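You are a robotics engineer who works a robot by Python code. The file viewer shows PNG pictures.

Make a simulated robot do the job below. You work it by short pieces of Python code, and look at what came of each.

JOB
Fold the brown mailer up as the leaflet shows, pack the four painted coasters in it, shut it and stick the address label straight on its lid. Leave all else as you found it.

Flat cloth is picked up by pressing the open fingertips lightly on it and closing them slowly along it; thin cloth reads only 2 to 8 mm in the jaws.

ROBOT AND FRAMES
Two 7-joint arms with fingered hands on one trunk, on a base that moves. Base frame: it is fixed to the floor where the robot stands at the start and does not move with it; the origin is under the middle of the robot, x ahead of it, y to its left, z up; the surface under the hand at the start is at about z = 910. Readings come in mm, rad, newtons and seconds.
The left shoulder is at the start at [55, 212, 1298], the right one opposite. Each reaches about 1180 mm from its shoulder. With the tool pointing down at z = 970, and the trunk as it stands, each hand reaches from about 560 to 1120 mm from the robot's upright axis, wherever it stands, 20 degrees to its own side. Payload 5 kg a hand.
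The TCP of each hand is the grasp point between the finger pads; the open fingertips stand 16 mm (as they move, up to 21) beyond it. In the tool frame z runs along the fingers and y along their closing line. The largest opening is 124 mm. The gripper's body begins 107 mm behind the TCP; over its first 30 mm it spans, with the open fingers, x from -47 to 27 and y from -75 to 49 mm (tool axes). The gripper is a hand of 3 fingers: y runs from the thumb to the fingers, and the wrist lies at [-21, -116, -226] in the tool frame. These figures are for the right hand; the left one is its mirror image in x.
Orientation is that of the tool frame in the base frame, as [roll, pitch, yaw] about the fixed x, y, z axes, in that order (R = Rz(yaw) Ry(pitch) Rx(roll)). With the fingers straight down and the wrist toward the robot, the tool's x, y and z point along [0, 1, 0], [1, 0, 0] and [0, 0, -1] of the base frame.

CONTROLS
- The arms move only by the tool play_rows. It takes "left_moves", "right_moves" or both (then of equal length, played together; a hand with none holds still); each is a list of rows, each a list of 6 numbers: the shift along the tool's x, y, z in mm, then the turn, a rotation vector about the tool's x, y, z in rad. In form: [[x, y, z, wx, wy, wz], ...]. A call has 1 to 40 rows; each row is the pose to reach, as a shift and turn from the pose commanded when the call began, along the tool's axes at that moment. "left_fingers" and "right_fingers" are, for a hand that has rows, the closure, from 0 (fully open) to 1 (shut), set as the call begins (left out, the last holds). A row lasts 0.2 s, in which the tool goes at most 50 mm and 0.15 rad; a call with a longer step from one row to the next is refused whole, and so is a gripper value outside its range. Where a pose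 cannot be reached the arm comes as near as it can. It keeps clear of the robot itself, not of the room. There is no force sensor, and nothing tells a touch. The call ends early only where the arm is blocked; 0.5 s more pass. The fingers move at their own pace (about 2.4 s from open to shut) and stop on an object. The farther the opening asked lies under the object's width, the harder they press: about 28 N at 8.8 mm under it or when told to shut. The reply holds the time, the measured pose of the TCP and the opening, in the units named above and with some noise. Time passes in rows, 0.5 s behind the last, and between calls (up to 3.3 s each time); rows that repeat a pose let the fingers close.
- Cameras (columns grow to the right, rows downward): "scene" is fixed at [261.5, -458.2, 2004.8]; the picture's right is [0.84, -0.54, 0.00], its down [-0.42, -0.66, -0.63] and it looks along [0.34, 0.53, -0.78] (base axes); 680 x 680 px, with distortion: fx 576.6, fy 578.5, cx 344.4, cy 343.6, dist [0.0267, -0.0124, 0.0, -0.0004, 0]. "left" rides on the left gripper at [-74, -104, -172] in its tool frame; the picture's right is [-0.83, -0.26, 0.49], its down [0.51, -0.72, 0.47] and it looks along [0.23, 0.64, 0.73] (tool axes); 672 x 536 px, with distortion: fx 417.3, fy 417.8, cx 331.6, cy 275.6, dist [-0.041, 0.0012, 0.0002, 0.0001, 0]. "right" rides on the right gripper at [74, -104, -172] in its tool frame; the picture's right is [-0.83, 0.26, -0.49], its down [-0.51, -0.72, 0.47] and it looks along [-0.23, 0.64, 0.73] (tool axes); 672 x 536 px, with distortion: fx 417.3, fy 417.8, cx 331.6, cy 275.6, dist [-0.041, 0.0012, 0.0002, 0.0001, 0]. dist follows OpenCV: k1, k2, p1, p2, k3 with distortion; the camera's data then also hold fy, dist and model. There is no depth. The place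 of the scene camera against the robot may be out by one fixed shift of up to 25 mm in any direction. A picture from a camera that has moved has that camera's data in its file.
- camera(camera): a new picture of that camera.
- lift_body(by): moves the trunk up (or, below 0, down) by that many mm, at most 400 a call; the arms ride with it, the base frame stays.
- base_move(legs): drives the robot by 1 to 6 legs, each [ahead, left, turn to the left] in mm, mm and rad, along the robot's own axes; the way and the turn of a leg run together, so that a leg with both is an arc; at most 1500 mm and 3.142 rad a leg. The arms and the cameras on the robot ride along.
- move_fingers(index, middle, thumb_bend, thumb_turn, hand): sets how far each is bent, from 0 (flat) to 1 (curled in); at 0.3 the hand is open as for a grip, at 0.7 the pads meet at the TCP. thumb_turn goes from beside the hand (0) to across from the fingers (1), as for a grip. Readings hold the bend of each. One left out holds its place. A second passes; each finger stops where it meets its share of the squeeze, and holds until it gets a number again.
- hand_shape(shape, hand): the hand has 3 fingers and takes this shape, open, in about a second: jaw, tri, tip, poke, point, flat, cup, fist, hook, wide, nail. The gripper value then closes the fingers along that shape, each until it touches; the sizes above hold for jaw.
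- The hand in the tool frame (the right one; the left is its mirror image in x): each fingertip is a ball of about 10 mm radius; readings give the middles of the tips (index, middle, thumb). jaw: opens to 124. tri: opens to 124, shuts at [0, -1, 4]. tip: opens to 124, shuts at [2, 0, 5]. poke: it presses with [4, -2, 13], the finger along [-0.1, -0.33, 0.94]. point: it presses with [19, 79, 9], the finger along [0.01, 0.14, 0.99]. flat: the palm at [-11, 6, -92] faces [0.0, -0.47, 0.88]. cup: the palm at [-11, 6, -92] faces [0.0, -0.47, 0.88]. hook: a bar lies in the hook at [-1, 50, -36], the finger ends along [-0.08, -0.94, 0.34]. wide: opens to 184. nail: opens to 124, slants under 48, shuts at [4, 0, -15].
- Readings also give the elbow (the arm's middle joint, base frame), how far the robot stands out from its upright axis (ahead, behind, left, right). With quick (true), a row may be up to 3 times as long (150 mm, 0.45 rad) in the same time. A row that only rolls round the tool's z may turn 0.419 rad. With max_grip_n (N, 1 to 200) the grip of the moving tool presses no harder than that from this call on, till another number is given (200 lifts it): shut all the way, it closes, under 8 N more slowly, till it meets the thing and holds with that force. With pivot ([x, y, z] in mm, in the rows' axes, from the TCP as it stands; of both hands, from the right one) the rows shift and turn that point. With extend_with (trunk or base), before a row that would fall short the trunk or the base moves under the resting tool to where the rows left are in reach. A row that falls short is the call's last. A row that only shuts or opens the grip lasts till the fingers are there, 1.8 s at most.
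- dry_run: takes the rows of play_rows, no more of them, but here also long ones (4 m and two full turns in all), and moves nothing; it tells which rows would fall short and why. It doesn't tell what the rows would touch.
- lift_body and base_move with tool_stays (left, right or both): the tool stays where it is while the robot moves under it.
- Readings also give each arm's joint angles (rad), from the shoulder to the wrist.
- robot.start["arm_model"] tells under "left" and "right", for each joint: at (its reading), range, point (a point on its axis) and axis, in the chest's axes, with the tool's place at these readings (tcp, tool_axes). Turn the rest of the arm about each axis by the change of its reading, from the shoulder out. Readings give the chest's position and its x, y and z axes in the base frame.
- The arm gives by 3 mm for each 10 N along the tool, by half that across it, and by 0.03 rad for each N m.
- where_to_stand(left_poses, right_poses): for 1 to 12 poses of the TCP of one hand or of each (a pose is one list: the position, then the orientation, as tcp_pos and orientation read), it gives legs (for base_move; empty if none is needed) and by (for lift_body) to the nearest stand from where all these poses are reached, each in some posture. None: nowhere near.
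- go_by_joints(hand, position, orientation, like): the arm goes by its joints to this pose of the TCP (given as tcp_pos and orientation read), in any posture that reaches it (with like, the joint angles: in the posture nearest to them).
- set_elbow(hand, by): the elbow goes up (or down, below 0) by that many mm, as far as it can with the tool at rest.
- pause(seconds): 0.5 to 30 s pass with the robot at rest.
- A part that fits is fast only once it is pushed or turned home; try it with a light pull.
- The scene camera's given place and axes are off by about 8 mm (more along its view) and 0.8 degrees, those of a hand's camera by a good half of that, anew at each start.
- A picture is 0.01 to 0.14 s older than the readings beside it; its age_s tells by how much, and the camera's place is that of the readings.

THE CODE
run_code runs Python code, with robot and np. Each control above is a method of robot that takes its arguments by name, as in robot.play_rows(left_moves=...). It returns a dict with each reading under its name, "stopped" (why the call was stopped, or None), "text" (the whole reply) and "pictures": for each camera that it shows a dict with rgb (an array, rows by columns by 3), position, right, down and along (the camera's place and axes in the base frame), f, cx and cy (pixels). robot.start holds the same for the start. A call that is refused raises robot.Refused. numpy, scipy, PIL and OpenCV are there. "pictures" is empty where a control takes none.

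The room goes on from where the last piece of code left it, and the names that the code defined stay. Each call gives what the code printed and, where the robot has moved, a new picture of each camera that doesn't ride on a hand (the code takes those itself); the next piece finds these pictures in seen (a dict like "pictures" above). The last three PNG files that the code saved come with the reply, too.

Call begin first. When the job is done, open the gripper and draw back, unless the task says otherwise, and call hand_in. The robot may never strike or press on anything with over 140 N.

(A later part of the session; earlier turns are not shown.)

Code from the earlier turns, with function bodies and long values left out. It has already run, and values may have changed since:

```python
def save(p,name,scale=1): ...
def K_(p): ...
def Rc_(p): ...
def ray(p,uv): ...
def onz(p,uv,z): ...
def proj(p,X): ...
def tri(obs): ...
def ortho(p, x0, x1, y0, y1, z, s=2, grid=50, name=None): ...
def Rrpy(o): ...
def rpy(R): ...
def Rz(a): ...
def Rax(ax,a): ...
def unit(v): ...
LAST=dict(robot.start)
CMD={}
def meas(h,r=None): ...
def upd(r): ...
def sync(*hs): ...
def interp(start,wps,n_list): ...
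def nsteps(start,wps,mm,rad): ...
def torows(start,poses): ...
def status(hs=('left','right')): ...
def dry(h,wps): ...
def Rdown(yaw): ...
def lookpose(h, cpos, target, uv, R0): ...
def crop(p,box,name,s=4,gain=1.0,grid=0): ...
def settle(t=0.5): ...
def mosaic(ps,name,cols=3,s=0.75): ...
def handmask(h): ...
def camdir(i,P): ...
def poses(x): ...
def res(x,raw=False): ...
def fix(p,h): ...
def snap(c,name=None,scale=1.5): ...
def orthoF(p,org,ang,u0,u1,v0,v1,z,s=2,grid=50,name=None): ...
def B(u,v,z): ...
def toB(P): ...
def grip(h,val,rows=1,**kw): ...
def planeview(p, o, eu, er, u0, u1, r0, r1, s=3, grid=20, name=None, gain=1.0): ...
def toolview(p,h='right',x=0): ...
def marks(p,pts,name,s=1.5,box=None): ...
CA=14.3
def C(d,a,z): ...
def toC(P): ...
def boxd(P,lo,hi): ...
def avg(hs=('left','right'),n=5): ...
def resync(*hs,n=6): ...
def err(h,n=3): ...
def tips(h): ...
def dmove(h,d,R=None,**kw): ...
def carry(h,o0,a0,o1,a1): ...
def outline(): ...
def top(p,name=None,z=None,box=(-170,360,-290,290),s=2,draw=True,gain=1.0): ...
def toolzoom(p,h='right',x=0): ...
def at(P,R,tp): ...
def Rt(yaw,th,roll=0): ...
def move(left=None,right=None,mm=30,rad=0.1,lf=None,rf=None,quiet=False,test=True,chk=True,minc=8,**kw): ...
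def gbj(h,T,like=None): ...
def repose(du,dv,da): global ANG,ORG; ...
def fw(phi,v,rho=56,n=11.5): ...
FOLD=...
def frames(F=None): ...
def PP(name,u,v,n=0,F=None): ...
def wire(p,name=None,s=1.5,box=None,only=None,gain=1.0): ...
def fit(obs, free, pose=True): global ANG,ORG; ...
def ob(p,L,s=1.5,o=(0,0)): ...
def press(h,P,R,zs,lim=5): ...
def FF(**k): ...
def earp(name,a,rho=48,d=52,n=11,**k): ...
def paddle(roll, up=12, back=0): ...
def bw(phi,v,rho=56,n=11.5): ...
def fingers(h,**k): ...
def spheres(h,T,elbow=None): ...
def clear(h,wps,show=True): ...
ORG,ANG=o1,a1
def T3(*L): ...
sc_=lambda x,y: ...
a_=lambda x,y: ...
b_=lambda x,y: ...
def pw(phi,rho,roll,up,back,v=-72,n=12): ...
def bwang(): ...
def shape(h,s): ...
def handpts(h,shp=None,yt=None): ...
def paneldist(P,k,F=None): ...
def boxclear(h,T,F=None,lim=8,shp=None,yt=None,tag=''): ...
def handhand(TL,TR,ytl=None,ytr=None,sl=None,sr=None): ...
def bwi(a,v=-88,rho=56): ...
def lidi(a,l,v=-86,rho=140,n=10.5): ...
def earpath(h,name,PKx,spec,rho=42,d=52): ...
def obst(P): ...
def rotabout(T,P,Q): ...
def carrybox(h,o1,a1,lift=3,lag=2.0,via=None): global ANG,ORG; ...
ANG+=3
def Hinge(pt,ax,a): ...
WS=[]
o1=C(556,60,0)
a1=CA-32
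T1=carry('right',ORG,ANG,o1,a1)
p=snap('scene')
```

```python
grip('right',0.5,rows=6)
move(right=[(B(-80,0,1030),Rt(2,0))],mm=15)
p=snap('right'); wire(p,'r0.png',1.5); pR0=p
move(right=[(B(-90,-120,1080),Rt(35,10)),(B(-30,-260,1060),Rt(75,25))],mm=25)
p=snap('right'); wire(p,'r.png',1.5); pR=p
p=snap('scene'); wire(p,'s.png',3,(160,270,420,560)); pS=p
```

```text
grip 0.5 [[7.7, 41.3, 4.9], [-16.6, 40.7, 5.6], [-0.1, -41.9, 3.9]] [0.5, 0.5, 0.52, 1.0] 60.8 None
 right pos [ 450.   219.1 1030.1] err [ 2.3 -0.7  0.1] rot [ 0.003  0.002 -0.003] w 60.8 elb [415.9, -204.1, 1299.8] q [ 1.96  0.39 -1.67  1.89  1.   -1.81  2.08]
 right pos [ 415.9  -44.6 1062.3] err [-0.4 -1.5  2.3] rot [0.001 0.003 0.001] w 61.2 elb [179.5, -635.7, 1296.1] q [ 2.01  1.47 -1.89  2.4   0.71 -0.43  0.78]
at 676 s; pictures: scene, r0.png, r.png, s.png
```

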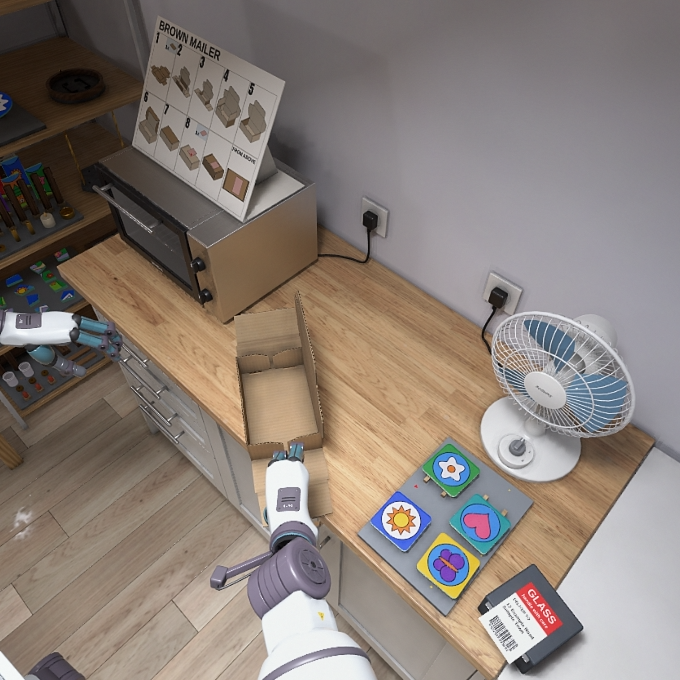

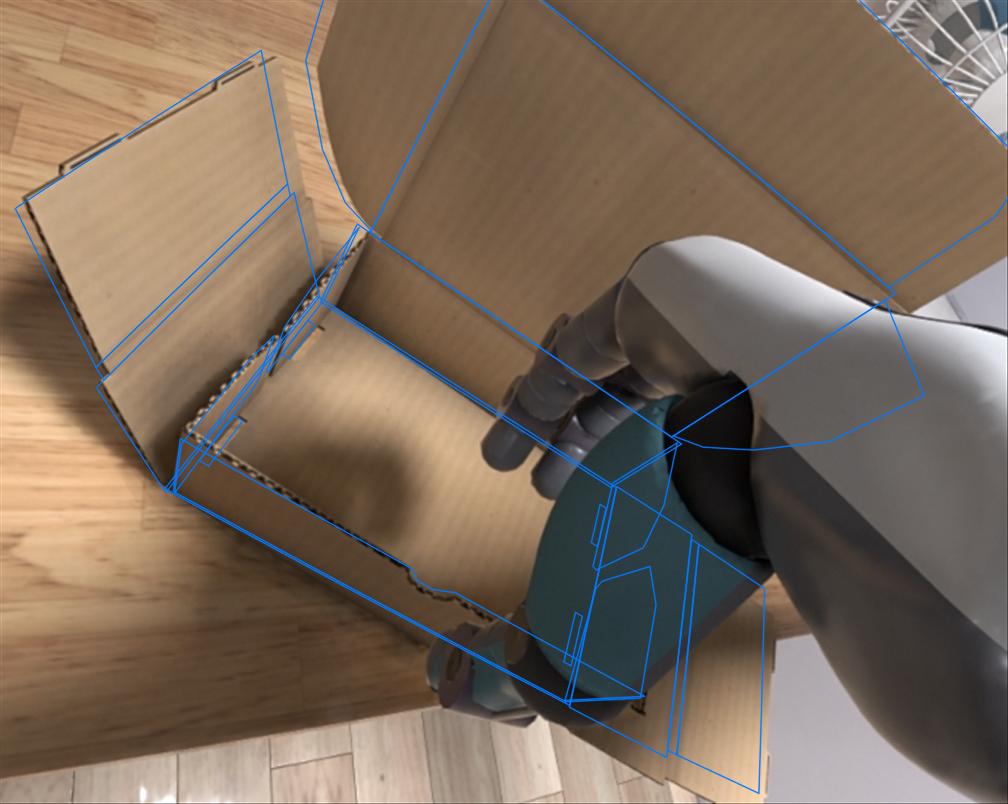

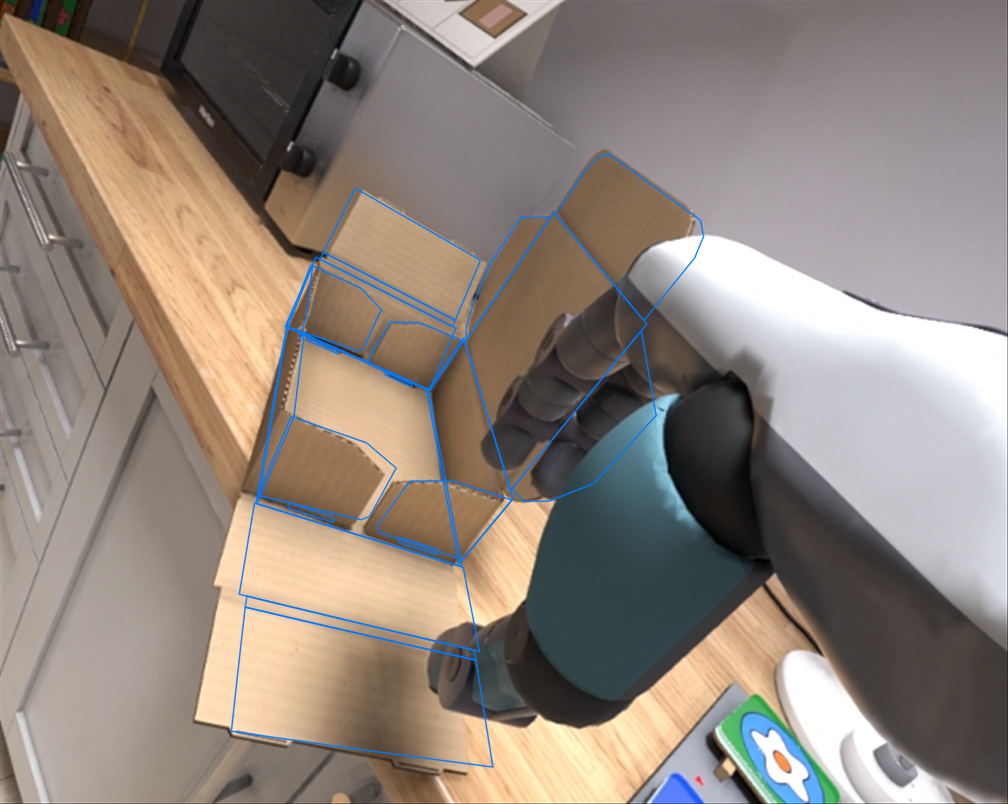

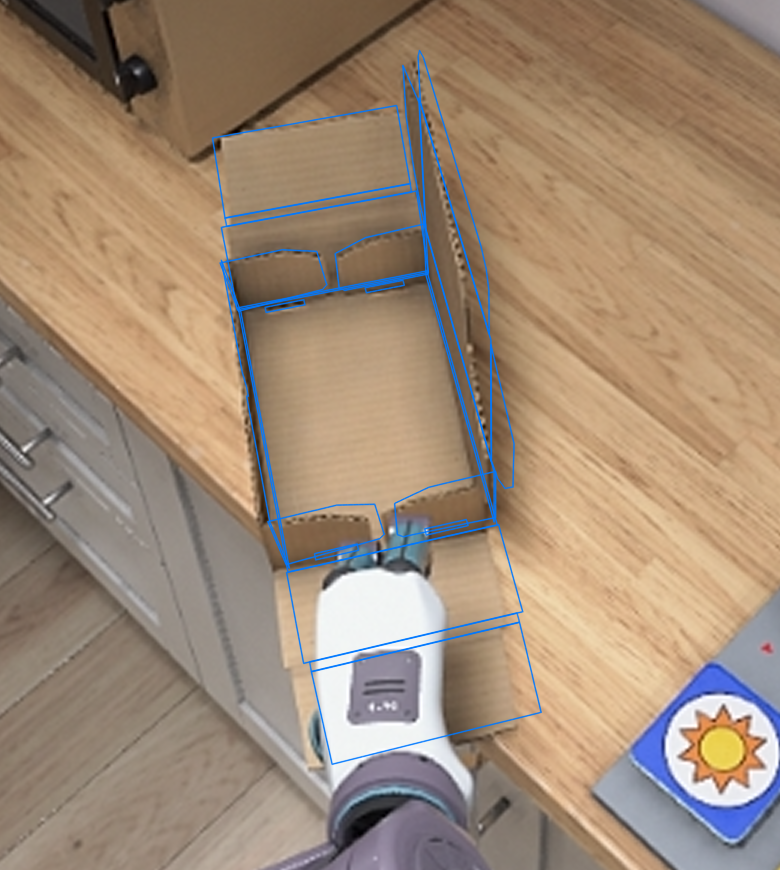

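```python
O=ob(pR,[((194,720),'inR',-69,-256),((467,773),'inR',69,-256),((215,585),'sideR',-75,-184),((360,188),'inL',-69,256),((487,262),'inL',69,256),((384,476),'earFR',-125,-182),((394,481),'earBR',125,-182),((503,498),'back',140,-112),((286,415),'front',-140,-112),((603,149),'tuck',348,85)][:9])
O+=ob(pR0,[((24,200),'inL',-69,256),((277,58),'inL',69,256),((103,385),'sideL',-75,184),((187,430),'front',-140,112),((366,235),'back',140,112)])
fit(O,['sideL','inL','front','back','earFR','earBR'])
print(ORG,ANG,toC(ORG),FOLD)
wire(pR,'r.png',1.5); wire(pS,'s.png',3,(160,270,420,560));
```

```text
ORG [518.761 194.714   0.   ] C [550.781  60.548   0.   ] ANG -20.25 {'sideL': np.float64(62.3), 'inL': np.float64(-2.0), 'front': np.float64(88.5), 'back': np.float64(90.4), 'earFR': np.float64(87.0), 'earBR': np.float64(89.1)} res [-0.5  1.8  1.   0.1 -0.6  0.4 -1.   0.8 -2.   0.9 -0.1 -0.   0.8 -0.  -2.2  2.2 -0.7 -1.   0.   1.   0.5 -1.7  0.2 -0.6 -0.7 -1.6 -1.1 -1.2]
[518.761 194.714   0.   ] -20.25121911620537 [550.781  60.548   0.   ] {'front': np.float64(88.5200432299419), 'back': np.float64(90.35327617470536), 'lid': 0, 'tuck': 0, 'dustL': 0, 'dustR': 0, 'earFL': 90, 'earFR': np.float64(87.04116070510526), 'earBL': 90, 'earBR': np.float64(89.14068708373416), 'sideL': np.float64(62.28758914631669), 'sideR': 0, 'brL': 2, 'brR': 0, 'inL': np.float64(-2.000435388535287), 'inR': 0}
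at 676 s; pictures: r.png, s.png
```

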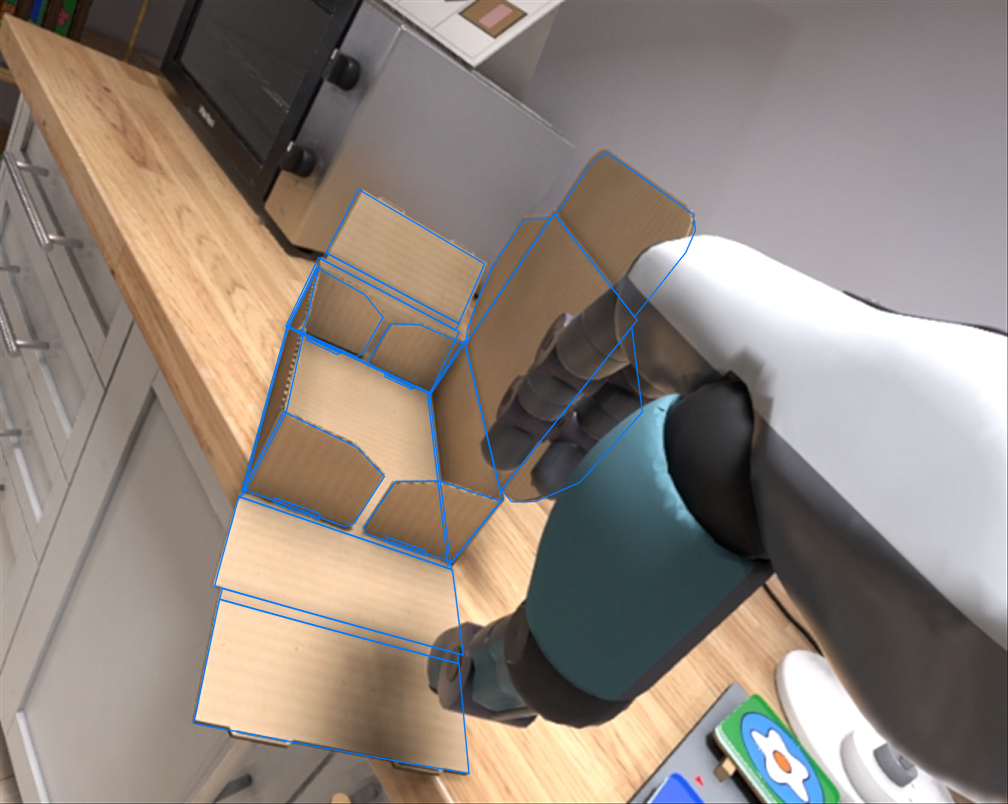

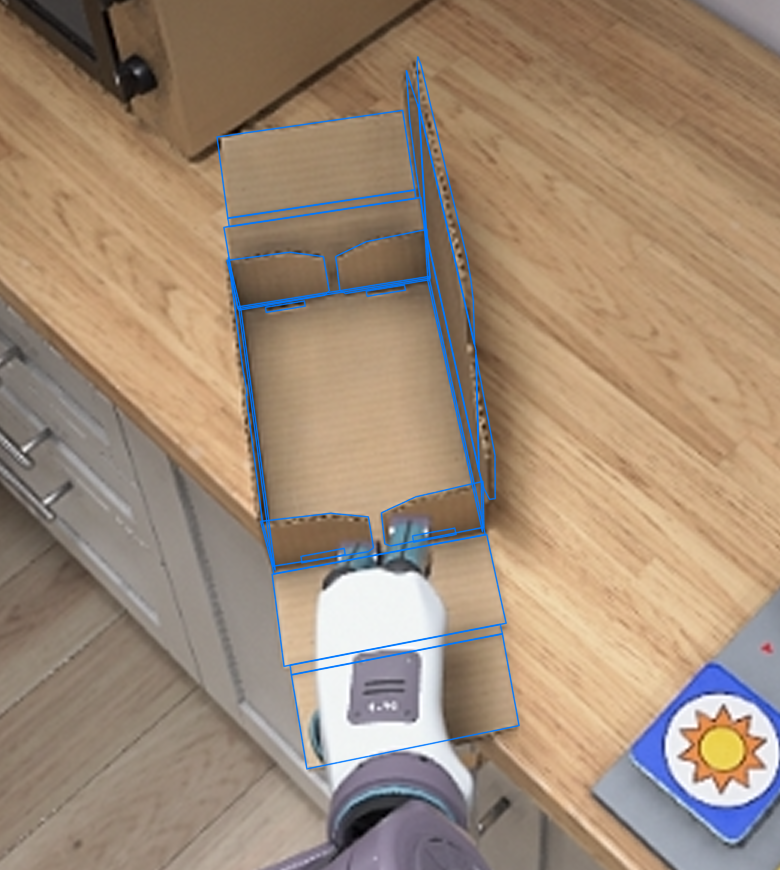

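```python
FOLD['inL']=0
WH=[(B(-110,90,1110),Rt(-15,8)),(B(-20,40,1050),Rt(0,0)),(B(-14,40,948),Rt(0,0)),(B(-6,40,934),Rt(0,0))]
for T in WH: boxclear('left',T,tag=handhand(T,CMD['right']))
clear('left',WH)
move(left=WH[:2],mm=25); move(left=WH[2:],mm=10)
press('left',B(-6,40,0),Rt(0,0),[928,925,923,922],lim=5)
shape('right','poke'); settle(1); print(LAST['right_fingertips'])
p=snap('scene'); wire(p,'s.png',3,(160,270,420,560)); pS=p
```

```text
(258, 'dipI', 'dipI') []
(197, 'cam', 'pipI') []
(172, 'cam', 'dipI') [('front', 'tip_', -1), ('front', 'tmid', 3), ('lid', 'pipI', 7), ('lid', 'pipM', 7)]
(167, 'cam', 'dipI') [('base', 'tipM', 6), ('base', 'tipI', 6), ('front', 'tip_', 7), ('front', 'tmid', 8), ('back', 'pipI', -1), ('back', 'pipM', -1), ('lid', 'pipI', 0), ('lid', 'pipM', 0)]
clear left {'oven': (122, 0), 'leaf': (206, 4), 'fan': (361, 5), 'counter': (91, 6), 'mat': (307, 5), 'wall': (412, 5), 'disp': (546, 13), 'other': 174} (174, 1, 13)
 left pos [ 510.9  238.3 1048.7] err [-2.9 -0.9 -1.3] rot [-0.     0.002  0.005] w 61.7 elb [78.3, 535.0, 1447.8] q [ 2.38  0.58 -2.19  1.81  1.46 -0.57  0.63]
 left pos [524.  234.8 932.9] err [-3.   0.5 -1.1] rot [0.001 0.001 0.002] w 61.7 elb [108.9, 531.7, 1365.9] q [ 2.16  0.55 -2.16  1.72  1.21 -0.52  0.74]
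928 [-1.9  0.2  0.9] [ 0.001 -0.001  0.005] [[-9.2, 39.6, 4.7], [15.7, 40.7, 4.6], [0.7, -42.0, 4.4]]
925 [-2.6 -0.3  4. ] [-0.001 -0.001  0.005] [[-8.2, 39.8, 5.1], [15.7, 40.7, 4.6], [0.7, -42.0, 4.4]]
923 [-2.7 -0.2  5.9] [-0.001 -0.006  0.002] [[-9.0, 40.4, 4.8], [15.0, 40.4, 4.8], [-0.5, -43.3, 3.1]]
poke [[3.2, 9.6, 5.5], [-13.1, -3.3, -49.9], [13.8, -1.3, -45.9]] [0.65, 0.9, 1.0, 0.95] 0.0 None
[[5.0, 1.1, 3.7], [-13.0, -4.2, -57.4], [8.4, -4.3, -49.6]]
at 691 s; pictures: scene, s.png
```

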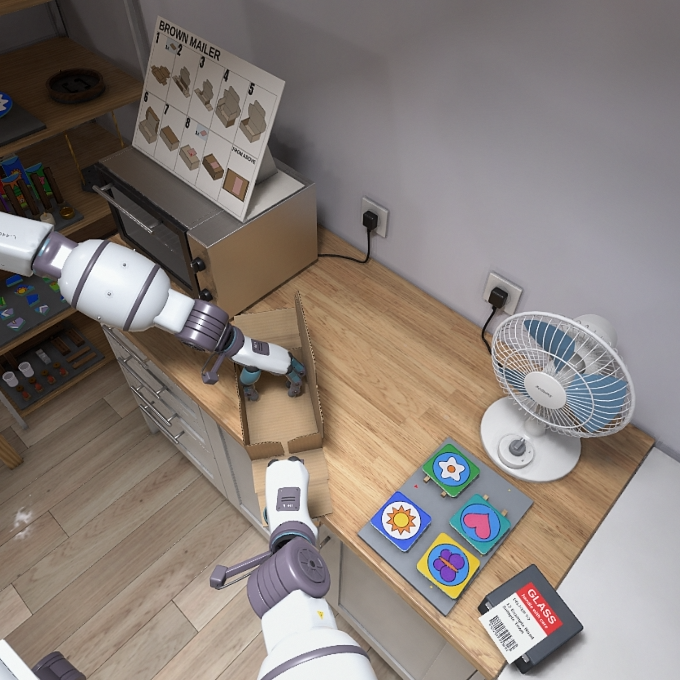

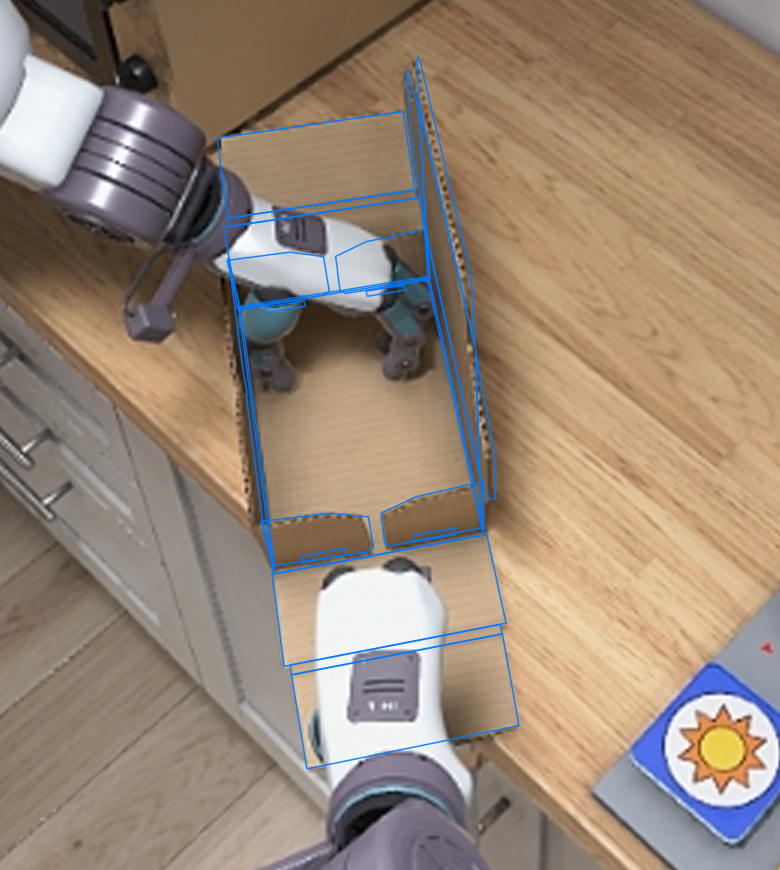

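```python
FOLD['front']=84
def SF(sd,phi,b2): return FF(**{'side'+sd:phi,'br'+sd:b2/2,'in'+sd:b2/2})
def sidept(sd,phi,b2,s,u=0,n=-13): return PP('in'+sd,u,(1 if sd=='L' else -1)*(191+s),n,SF(sd,phi,b2))
PKR=np.array(LAST['right_fingertips'][0])
WS=[]
for a,b,th,s,u in [(-14,0,98,46,-30),(0,0,96,46,-28),(10,8,92,44,-26),(22,14,86,43,-22),(36,18,78,42,-16),(50,20,72,41,-10),(65,22,65,40,-5),(78,25,60,40,0),(90,28,55,40,0)]:
    T=at(sidept('R',a,b,s,u),Rt(90,th),PKR); WS.append(T)
    boxclear('right',T,SF('R',max(a,0),b),lim=3,tag=(a,toB(T[0]).round(),toC(T[0]).round(),handhand(CMD['left'],T)))
AP=[(B(-25,-320,990),Rt(85,55)),(B(-30,-320,900),Rt(90,90)),(B(-30,-290,870),Rt(90,98))]
clear('right',AP+WS); dry('right',AP+WS)
```

```text
(-14, array([ -25., -234.,  869.]), array([ 397., -118.,  869.]), (254, 'tipI', 'tipI')) []
(0, array([ -23., -241.,  899.]), array([ 395., -125.,  899.]), (257, 'tipI', 'tipI')) [('inR', 'dipI', -10), ('inR', 'tipI', 0)]
(10, array([ -21., -239.,  927.]), array([ 398., -124.,  927.]), (243, 'cam', 'tipI')) [('inR', 'dipI', -11), ('inR', 'tipI', 0)]
(22, array([ -17., -231.,  956.]), array([ 406., -120.,  956.]), (221, 'cam', 'dipI')) [('inR', 'dipI', -7), ('inR', 'tipI', 0)]
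(36, array([ -11., -214.,  984.]), array([ 420., -109.,  984.]), (194, 'cam', 'dipI')) [('inR', 'dipI', -3), ('inR', 'tipI', 0)]
(50, array([  -5., -192., 1005.]), array([ 438.,  -95., 1005.]), (169, 'cam', 'dipI')) [('inR', 'tipI', 0), ('inR', 'dipI', 0)]
(65, array([   0., -164., 1020.]), array([ 458.,  -74., 1020.]), (143, 'cam', 'dipI')) [('inR', 'tipI', 0)]
(78, array([   5., -136., 1028.]), array([ 478.,  -54., 1028.]), (123, 'cam', 'dipI')) [('inR', 'tipI', 0)]
(90, array([   5., -109., 1029.]), array([ 493.,  -32., 1029.]), (103, 'cam', 'pipI')) [('inR', 'tipI', 0)]
clear right {'oven': (364, 13), 'leaf': (429, 13), 'fan': (341, 4), 'counter': (62, 4), 'mat': (67, 0), 'wall': (536, 13), 'disp': (160, 0), 'other': 103} (103, 13, 6)
14 every row is in reach
right fingertips at the last pose, as now bent (base frame): [[483.0, 95.0, 1028.0], [481.0, 38.0, 1058.0], [464.0, 52.0, 1055.0]]
at 691 s; pictures: scene
```

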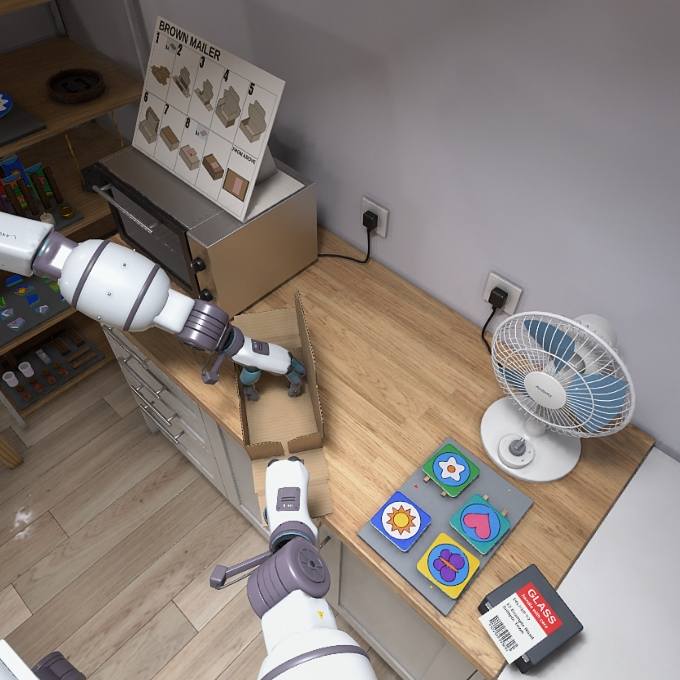

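```python
move(right=AP,mm=20)
move(right=[WS[0]],mm=8)
move(right=WS[1:6],mm=5)
FOLD.update(SF('R',50,20))
p=snap('left'); wire(p,'l0.png',1.5)
move(right=WS[6:],mm=4)
FOLD.update(SF('R',90,28))
p=snap('left'); wire(p,'l.png',1.5); pL=p
p=snap('scene'); wire(p,'s.png',3,(160,270,420,560)); pS=p
```

```text
STOPPED stopped in row 1 (left hand): the arm was blocked; the commanded pose is now the measured one | 
right target [390.235 -66.975 870.   ]
right pos [ 417.1  -45.2 1062. ] err [0. 0. 0.] rot [0. 0. 0.] w 0.0 elb [176.7, -632.1, 1279.5] q [ 1.96  1.48 -1.76  2.42  0.79 -0.45  0.73]
Traceback (most recent call last):
  File "code105", line 1, in <module>
    move(right=AP,mm=20)
    ~~~~^^^^^^^^^^^^^^^^
  File "code27", line 31, in move
    sync(*W); status(W); raise RuntimeError('stopped')
                         ^^^^^^^^^^^^^^^^^^^^^^^^^^^^^
RuntimeError: stopped
at 693 s; pictures: scene
```

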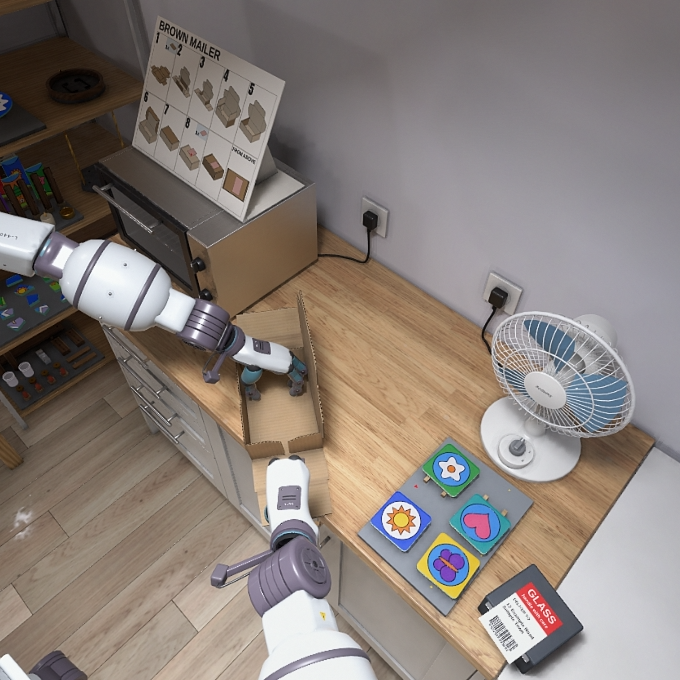

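```python
status(); print(LAST['text'])
print(toB(meas('left')[0]))
p=snap('right'); wire(p,'r.png',1.5); pR=p
p=snap('scene'); wire(p,'s.png',3,(160,270,420,560)); pS=p
```

```text
left pos [530.1 233.6 929.2] err [ 3.1 -0.7  6.2] rot [-0.009 -0.004  0.005] w 62.0 elb [116.8, 532.2, 1359.7] q [ 2.18  0.55 -2.16  1.72  1.22 -0.51  0.75]
right pos [ 417.1  -45.2 1062. ] err [0. 0. 0.] rot [0. 0. 0.] w 0.0 elb [176.7, -632.1, 1279.5] q [ 1.96  1.48 -1.76  2.42  0.79 -0.45  0.73]
time_s: 692.5
left_tcp_pos: [530.1, 233.6, 929.2]
left_orientation: [3.135, 0.007, 1.222]
left_gripper_width: 62.0
left_shape: jaw
left_bend: [0.5, 0.5, 0.5, 1.0]
left_fingertips: [[-9.4, 41.0, 5.0], [16.2, 40.9, 4.7], [-0.3, -42.0, 3.2]]
left_joint angles: [2.178, 0.548, -2.157, 1.723, 1.215, -0.513, 0.747]
left_elbow: [116.8, 532.2, 1359.7]
right_tcp_pos: [417.1, -45.2, 1062.0]
right_orientation: [2.706, -0.002, 2.572]
right_gripper_width: 0.0
right_shape: poke
right_bend: [0.71, 0.93, 1.0, 1.0]
right_fingertips: [[5.0, 1.1, 3.7], [-13.0, -4.2, -57.4], [8.4, -4.3, -49.6]]
right_joint angles: [1.958, 1.482, -1.765, 2.421, 0.789, -0.454, 0.726]
right_elbow: [176.7, -632.1, 1279.5]
right joints allow a turn about the tool's z of: [0.349, 0.0]
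trunk travel left (down, up): [-477.0, 86.0]
robot x, y, heading: [-184.2, -39.7, 0.346]
stands out: [848.0, 260.0, 529.0, 766.0]
chest position: [-149.5, -25.9, 1295.4]
chest axes: [[0.8677, 0.3149, -0.3846], [-0.3413, 0.94, -0.0003], [0.3614, 0.1315, 0.9231]]
stopped in row 1 (left hand): the arm was blocked; the commanded pose is now the measured one
[ -2.821  40.407 929.2  ]
at 693 s; pictures: r.png, s.png
```

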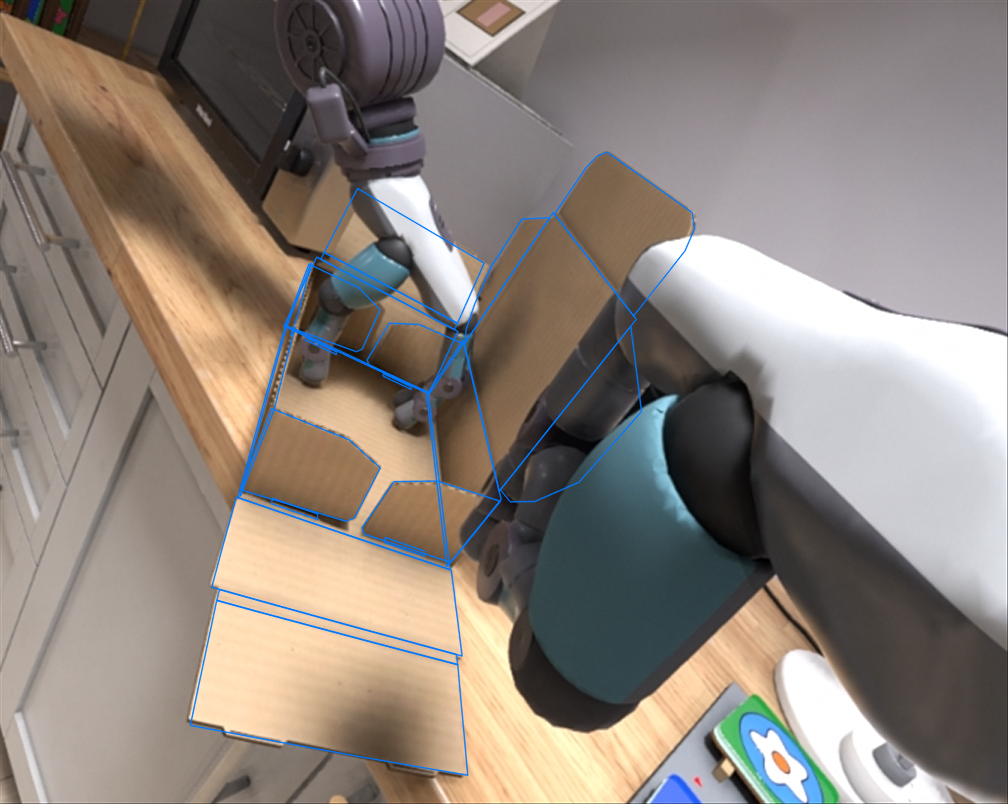

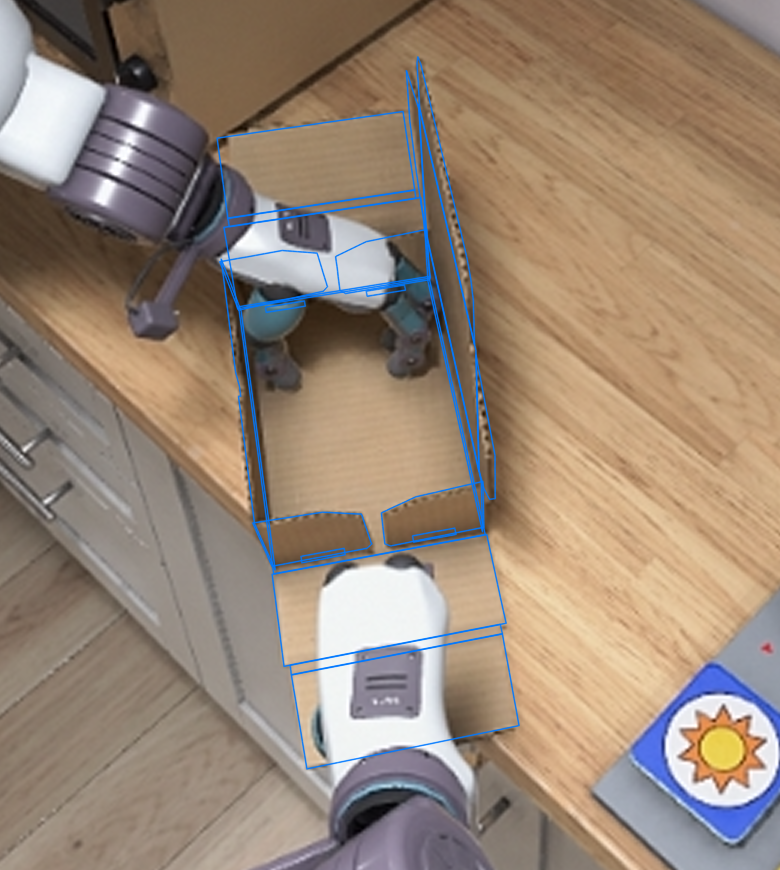

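```python
sync('left','right')
move(left=[(B(-5,40,936),Rt(0,0))],mm=5)
move(right=AP,mm=20)
print(LAST['chest position'])
move(right=[WS[0]],mm=8)
press('left',B(-4,40,0),Rt(0,0),[928,925,923,922],lim=5)
print(LAST['chest position'])
p=snap('scene'); wire(p,'s.png',3,(160,270,420,560)); pS=p
```

```text
left pos [524.2 234.6 937.5] err [-3.7  0.6  1.5] rot [ 0.002 -0.008 -0.002] w 61.9 elb [112.5, 534.9, 1363.9] q [ 2.19  0.56 -2.15  1.74  1.21 -0.53  0.74]
 right pos [390.3 -66.4 868.3] err [ 0.1  0.6 -1.7] rot [ 0.001  0.001 -0.001] w 0.0 elb [14.2, -505.5, 909.1] q [ 0.23  0.69 -0.38  1.61  0.21  1.25  0.52]
[-149.2, -25.0, 1292.2]
 right pos [414.6 -17.  867.7] err [ 0.3 -0.8 -1.6] rot [-0.001  0.003 -0.004] w 0.0 elb [36.1, -468.3, 889.7] q [ 0.33  0.63 -0.43  1.56  0.18  1.2   0.52]
928 [-2.3  0.8  1.9] [ 0.004 -0.003 -0.003] [[-8.8, 41.0, 5.2], [16.2, 40.9, 4.7], [0.1, -41.5, 3.3]]
925 [-1.9 -0.7  4.1] [ 0.001 -0.005 -0.002] [[-8.7, 40.2, 4.1], [15.5, 40.5, 4.6], [0.2, -42.4, 3.2]]
923 [-1.9  0.3  6.5] [ 0.003 -0.006 -0.005] [[-8.5, 40.0, 4.8], [15.5, 40.5, 4.6], [0.8, -42.2, 3.0]]
[-150.4, -24.8, 1294.5]
at 709 s; pictures: scene, s.png
```

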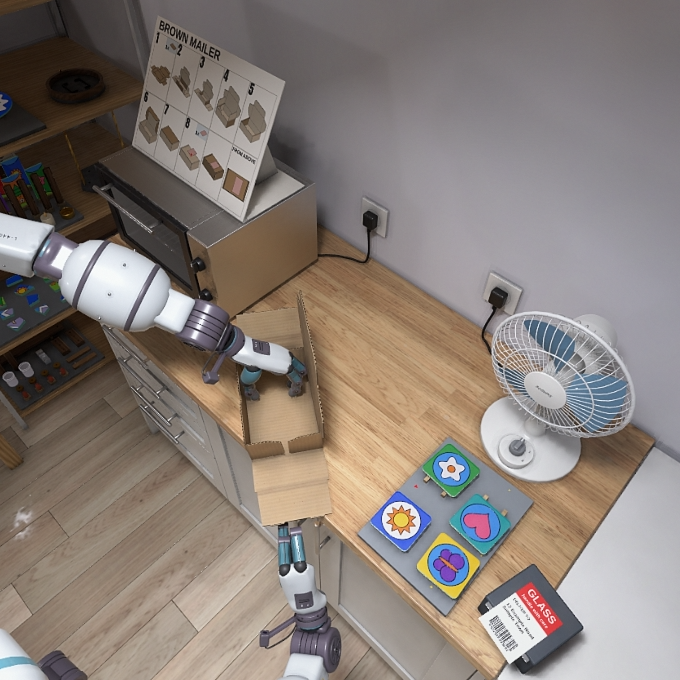

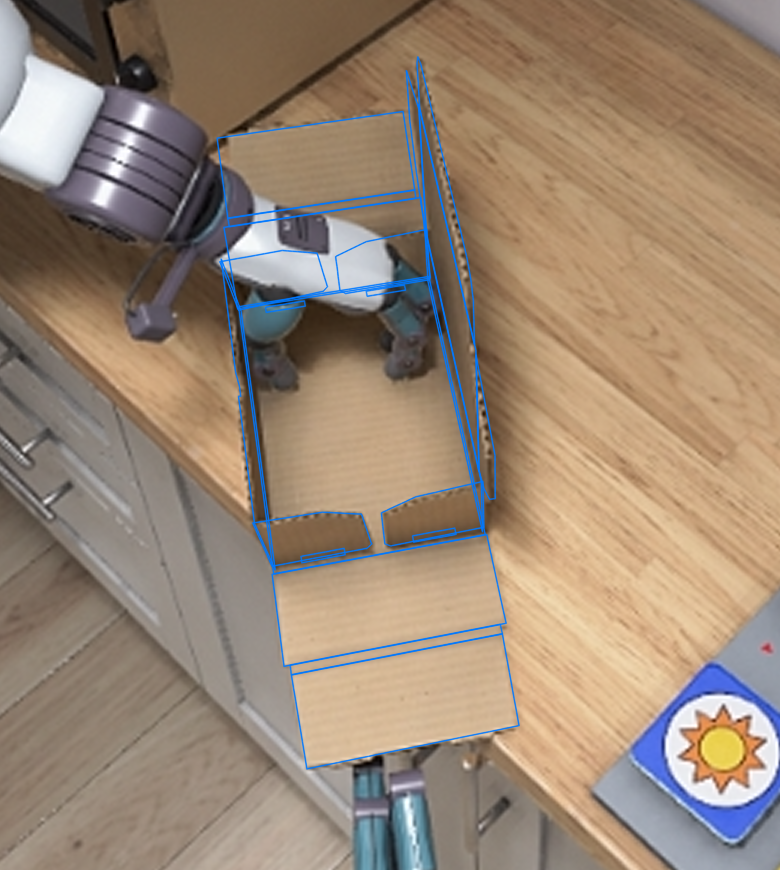

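```python
move(right=WS[1:6],mm=5)
FOLD.update(SF('R',50,20))
p=snap('left'); wire(p,'l0.png',1.5)
move(right=WS[6:],mm=4)
FOLD.update(SF('R',90,28))
p=snap('left'); wire(p,'l.png',1.5); pL=p
p=snap('scene'); wire(p,'s.png',3,(160,270,420,560)); pS=p
status(['left'])
```

```text
right pos [ 447.5   16.6 1004.1] err [-0.2  0.2 -0.7] rot [ 0.003  0.003 -0.002] w 0.0 elb [102.7, -566.4, 1001.1] q [ 0.4   0.96 -0.41  2.03  0.25  0.45  0.65]
 right pos [ 487.1   88.7 1025.5] err [ 1.4 -2.  -3.5] rot [ 0.     0.001 -0.004] w 0.0 elb [216.1, -550.3, 1079.1] q [ 0.92  1.06 -0.84  2.06  0.22  0.06  0.85]
left pos [527.8 233.9 931. ] err [-1.1  0.3  8. ] rot [ 0.005  0.002 -0.004] w 62.3 elb [113.8, 534.4, 1358.7] q [ 2.18  0.55 -2.15  1.72  1.23 -0.52  0.72]
at 722 s; pictures: scene, l0.png, l.png, s.png
```

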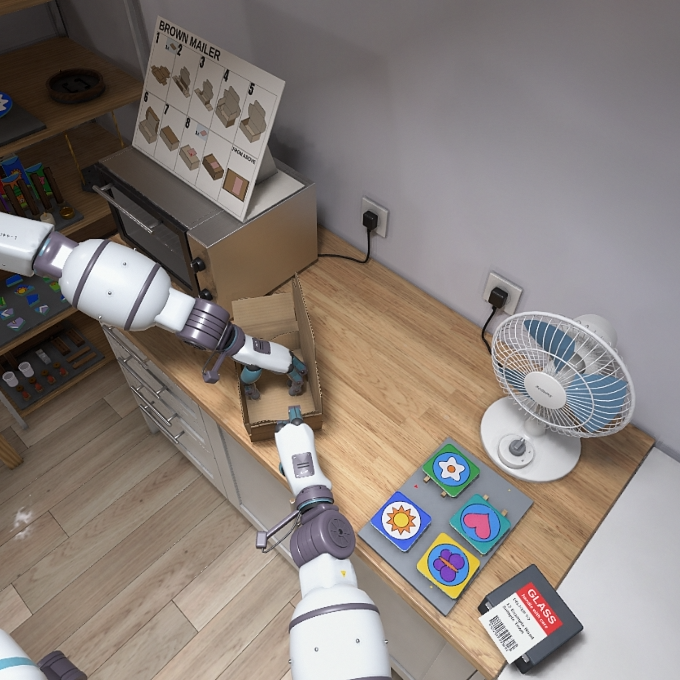

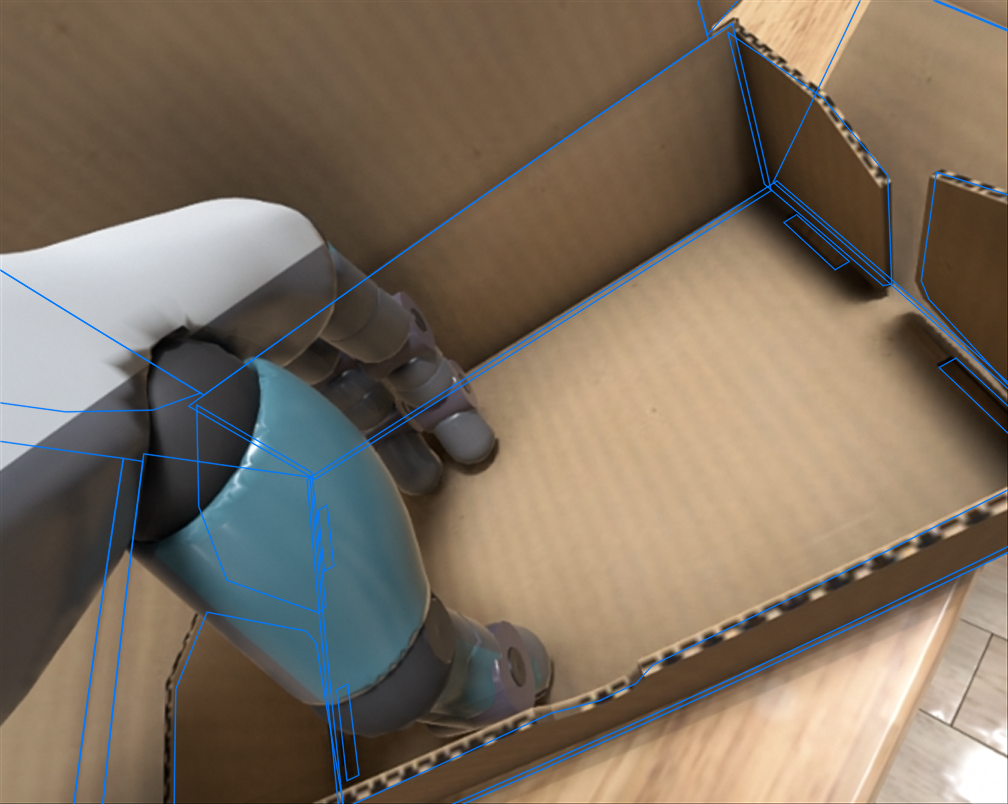

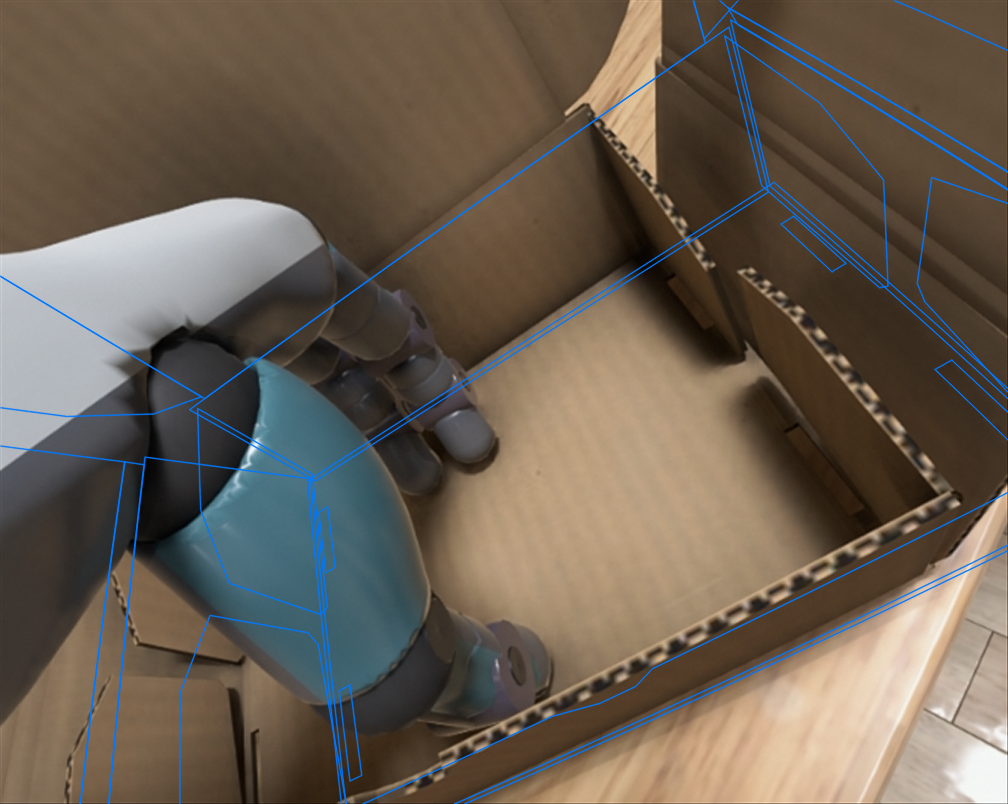

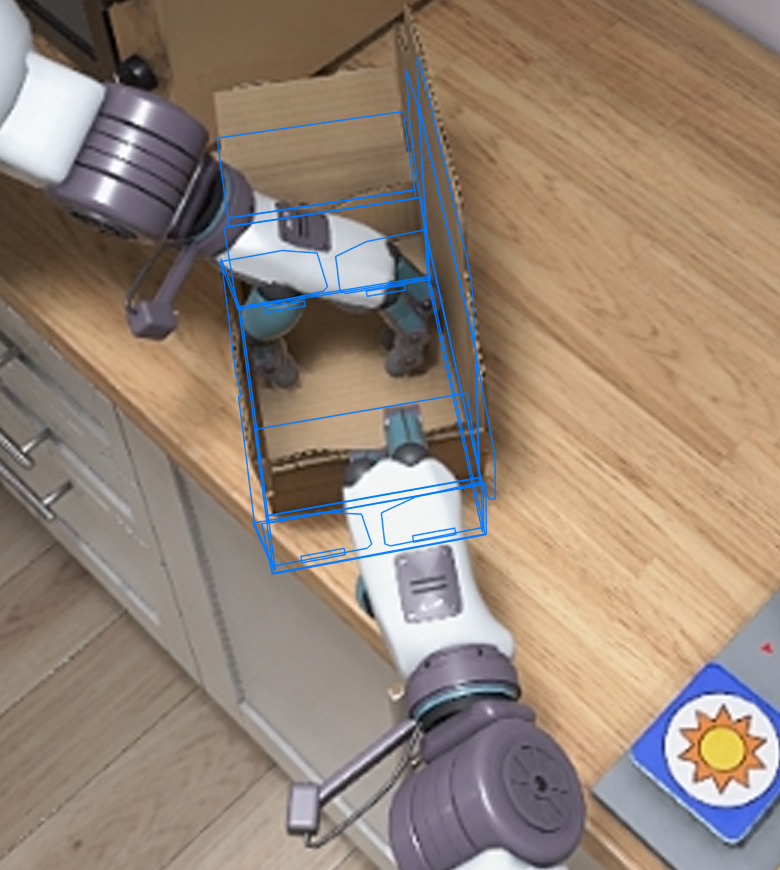

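```python
pR=snap('right','r.png'); pL=snap('left','l.png'); pS=snap('scene'); crop(pS,(200,260,360,460),'s.png',5)
print(err('left',6), err('right',6))
```

```text
(array([-1.053,  0.191,  7.917]), array([ 0.001, -0.007, -0.004]), array([[ -8.017,  39.9  ,   5.283],
       [ 15.5  ,  40.5  ,   4.6  ],
       [ -0.217, -41.817,   3.5  ]])) (array([ 0.486, -2.277, -1.7  ]), array([ 0.001,  0.002, -0.001]), array([[  6.4,  -9.1,  -1.2],
       [-13. ,  -4.2, -57.4],
       [  8.4,  -4.3, -49.6]]))
at 728 s; pictures: scene, r.png.png, l.png.png, s.png
```

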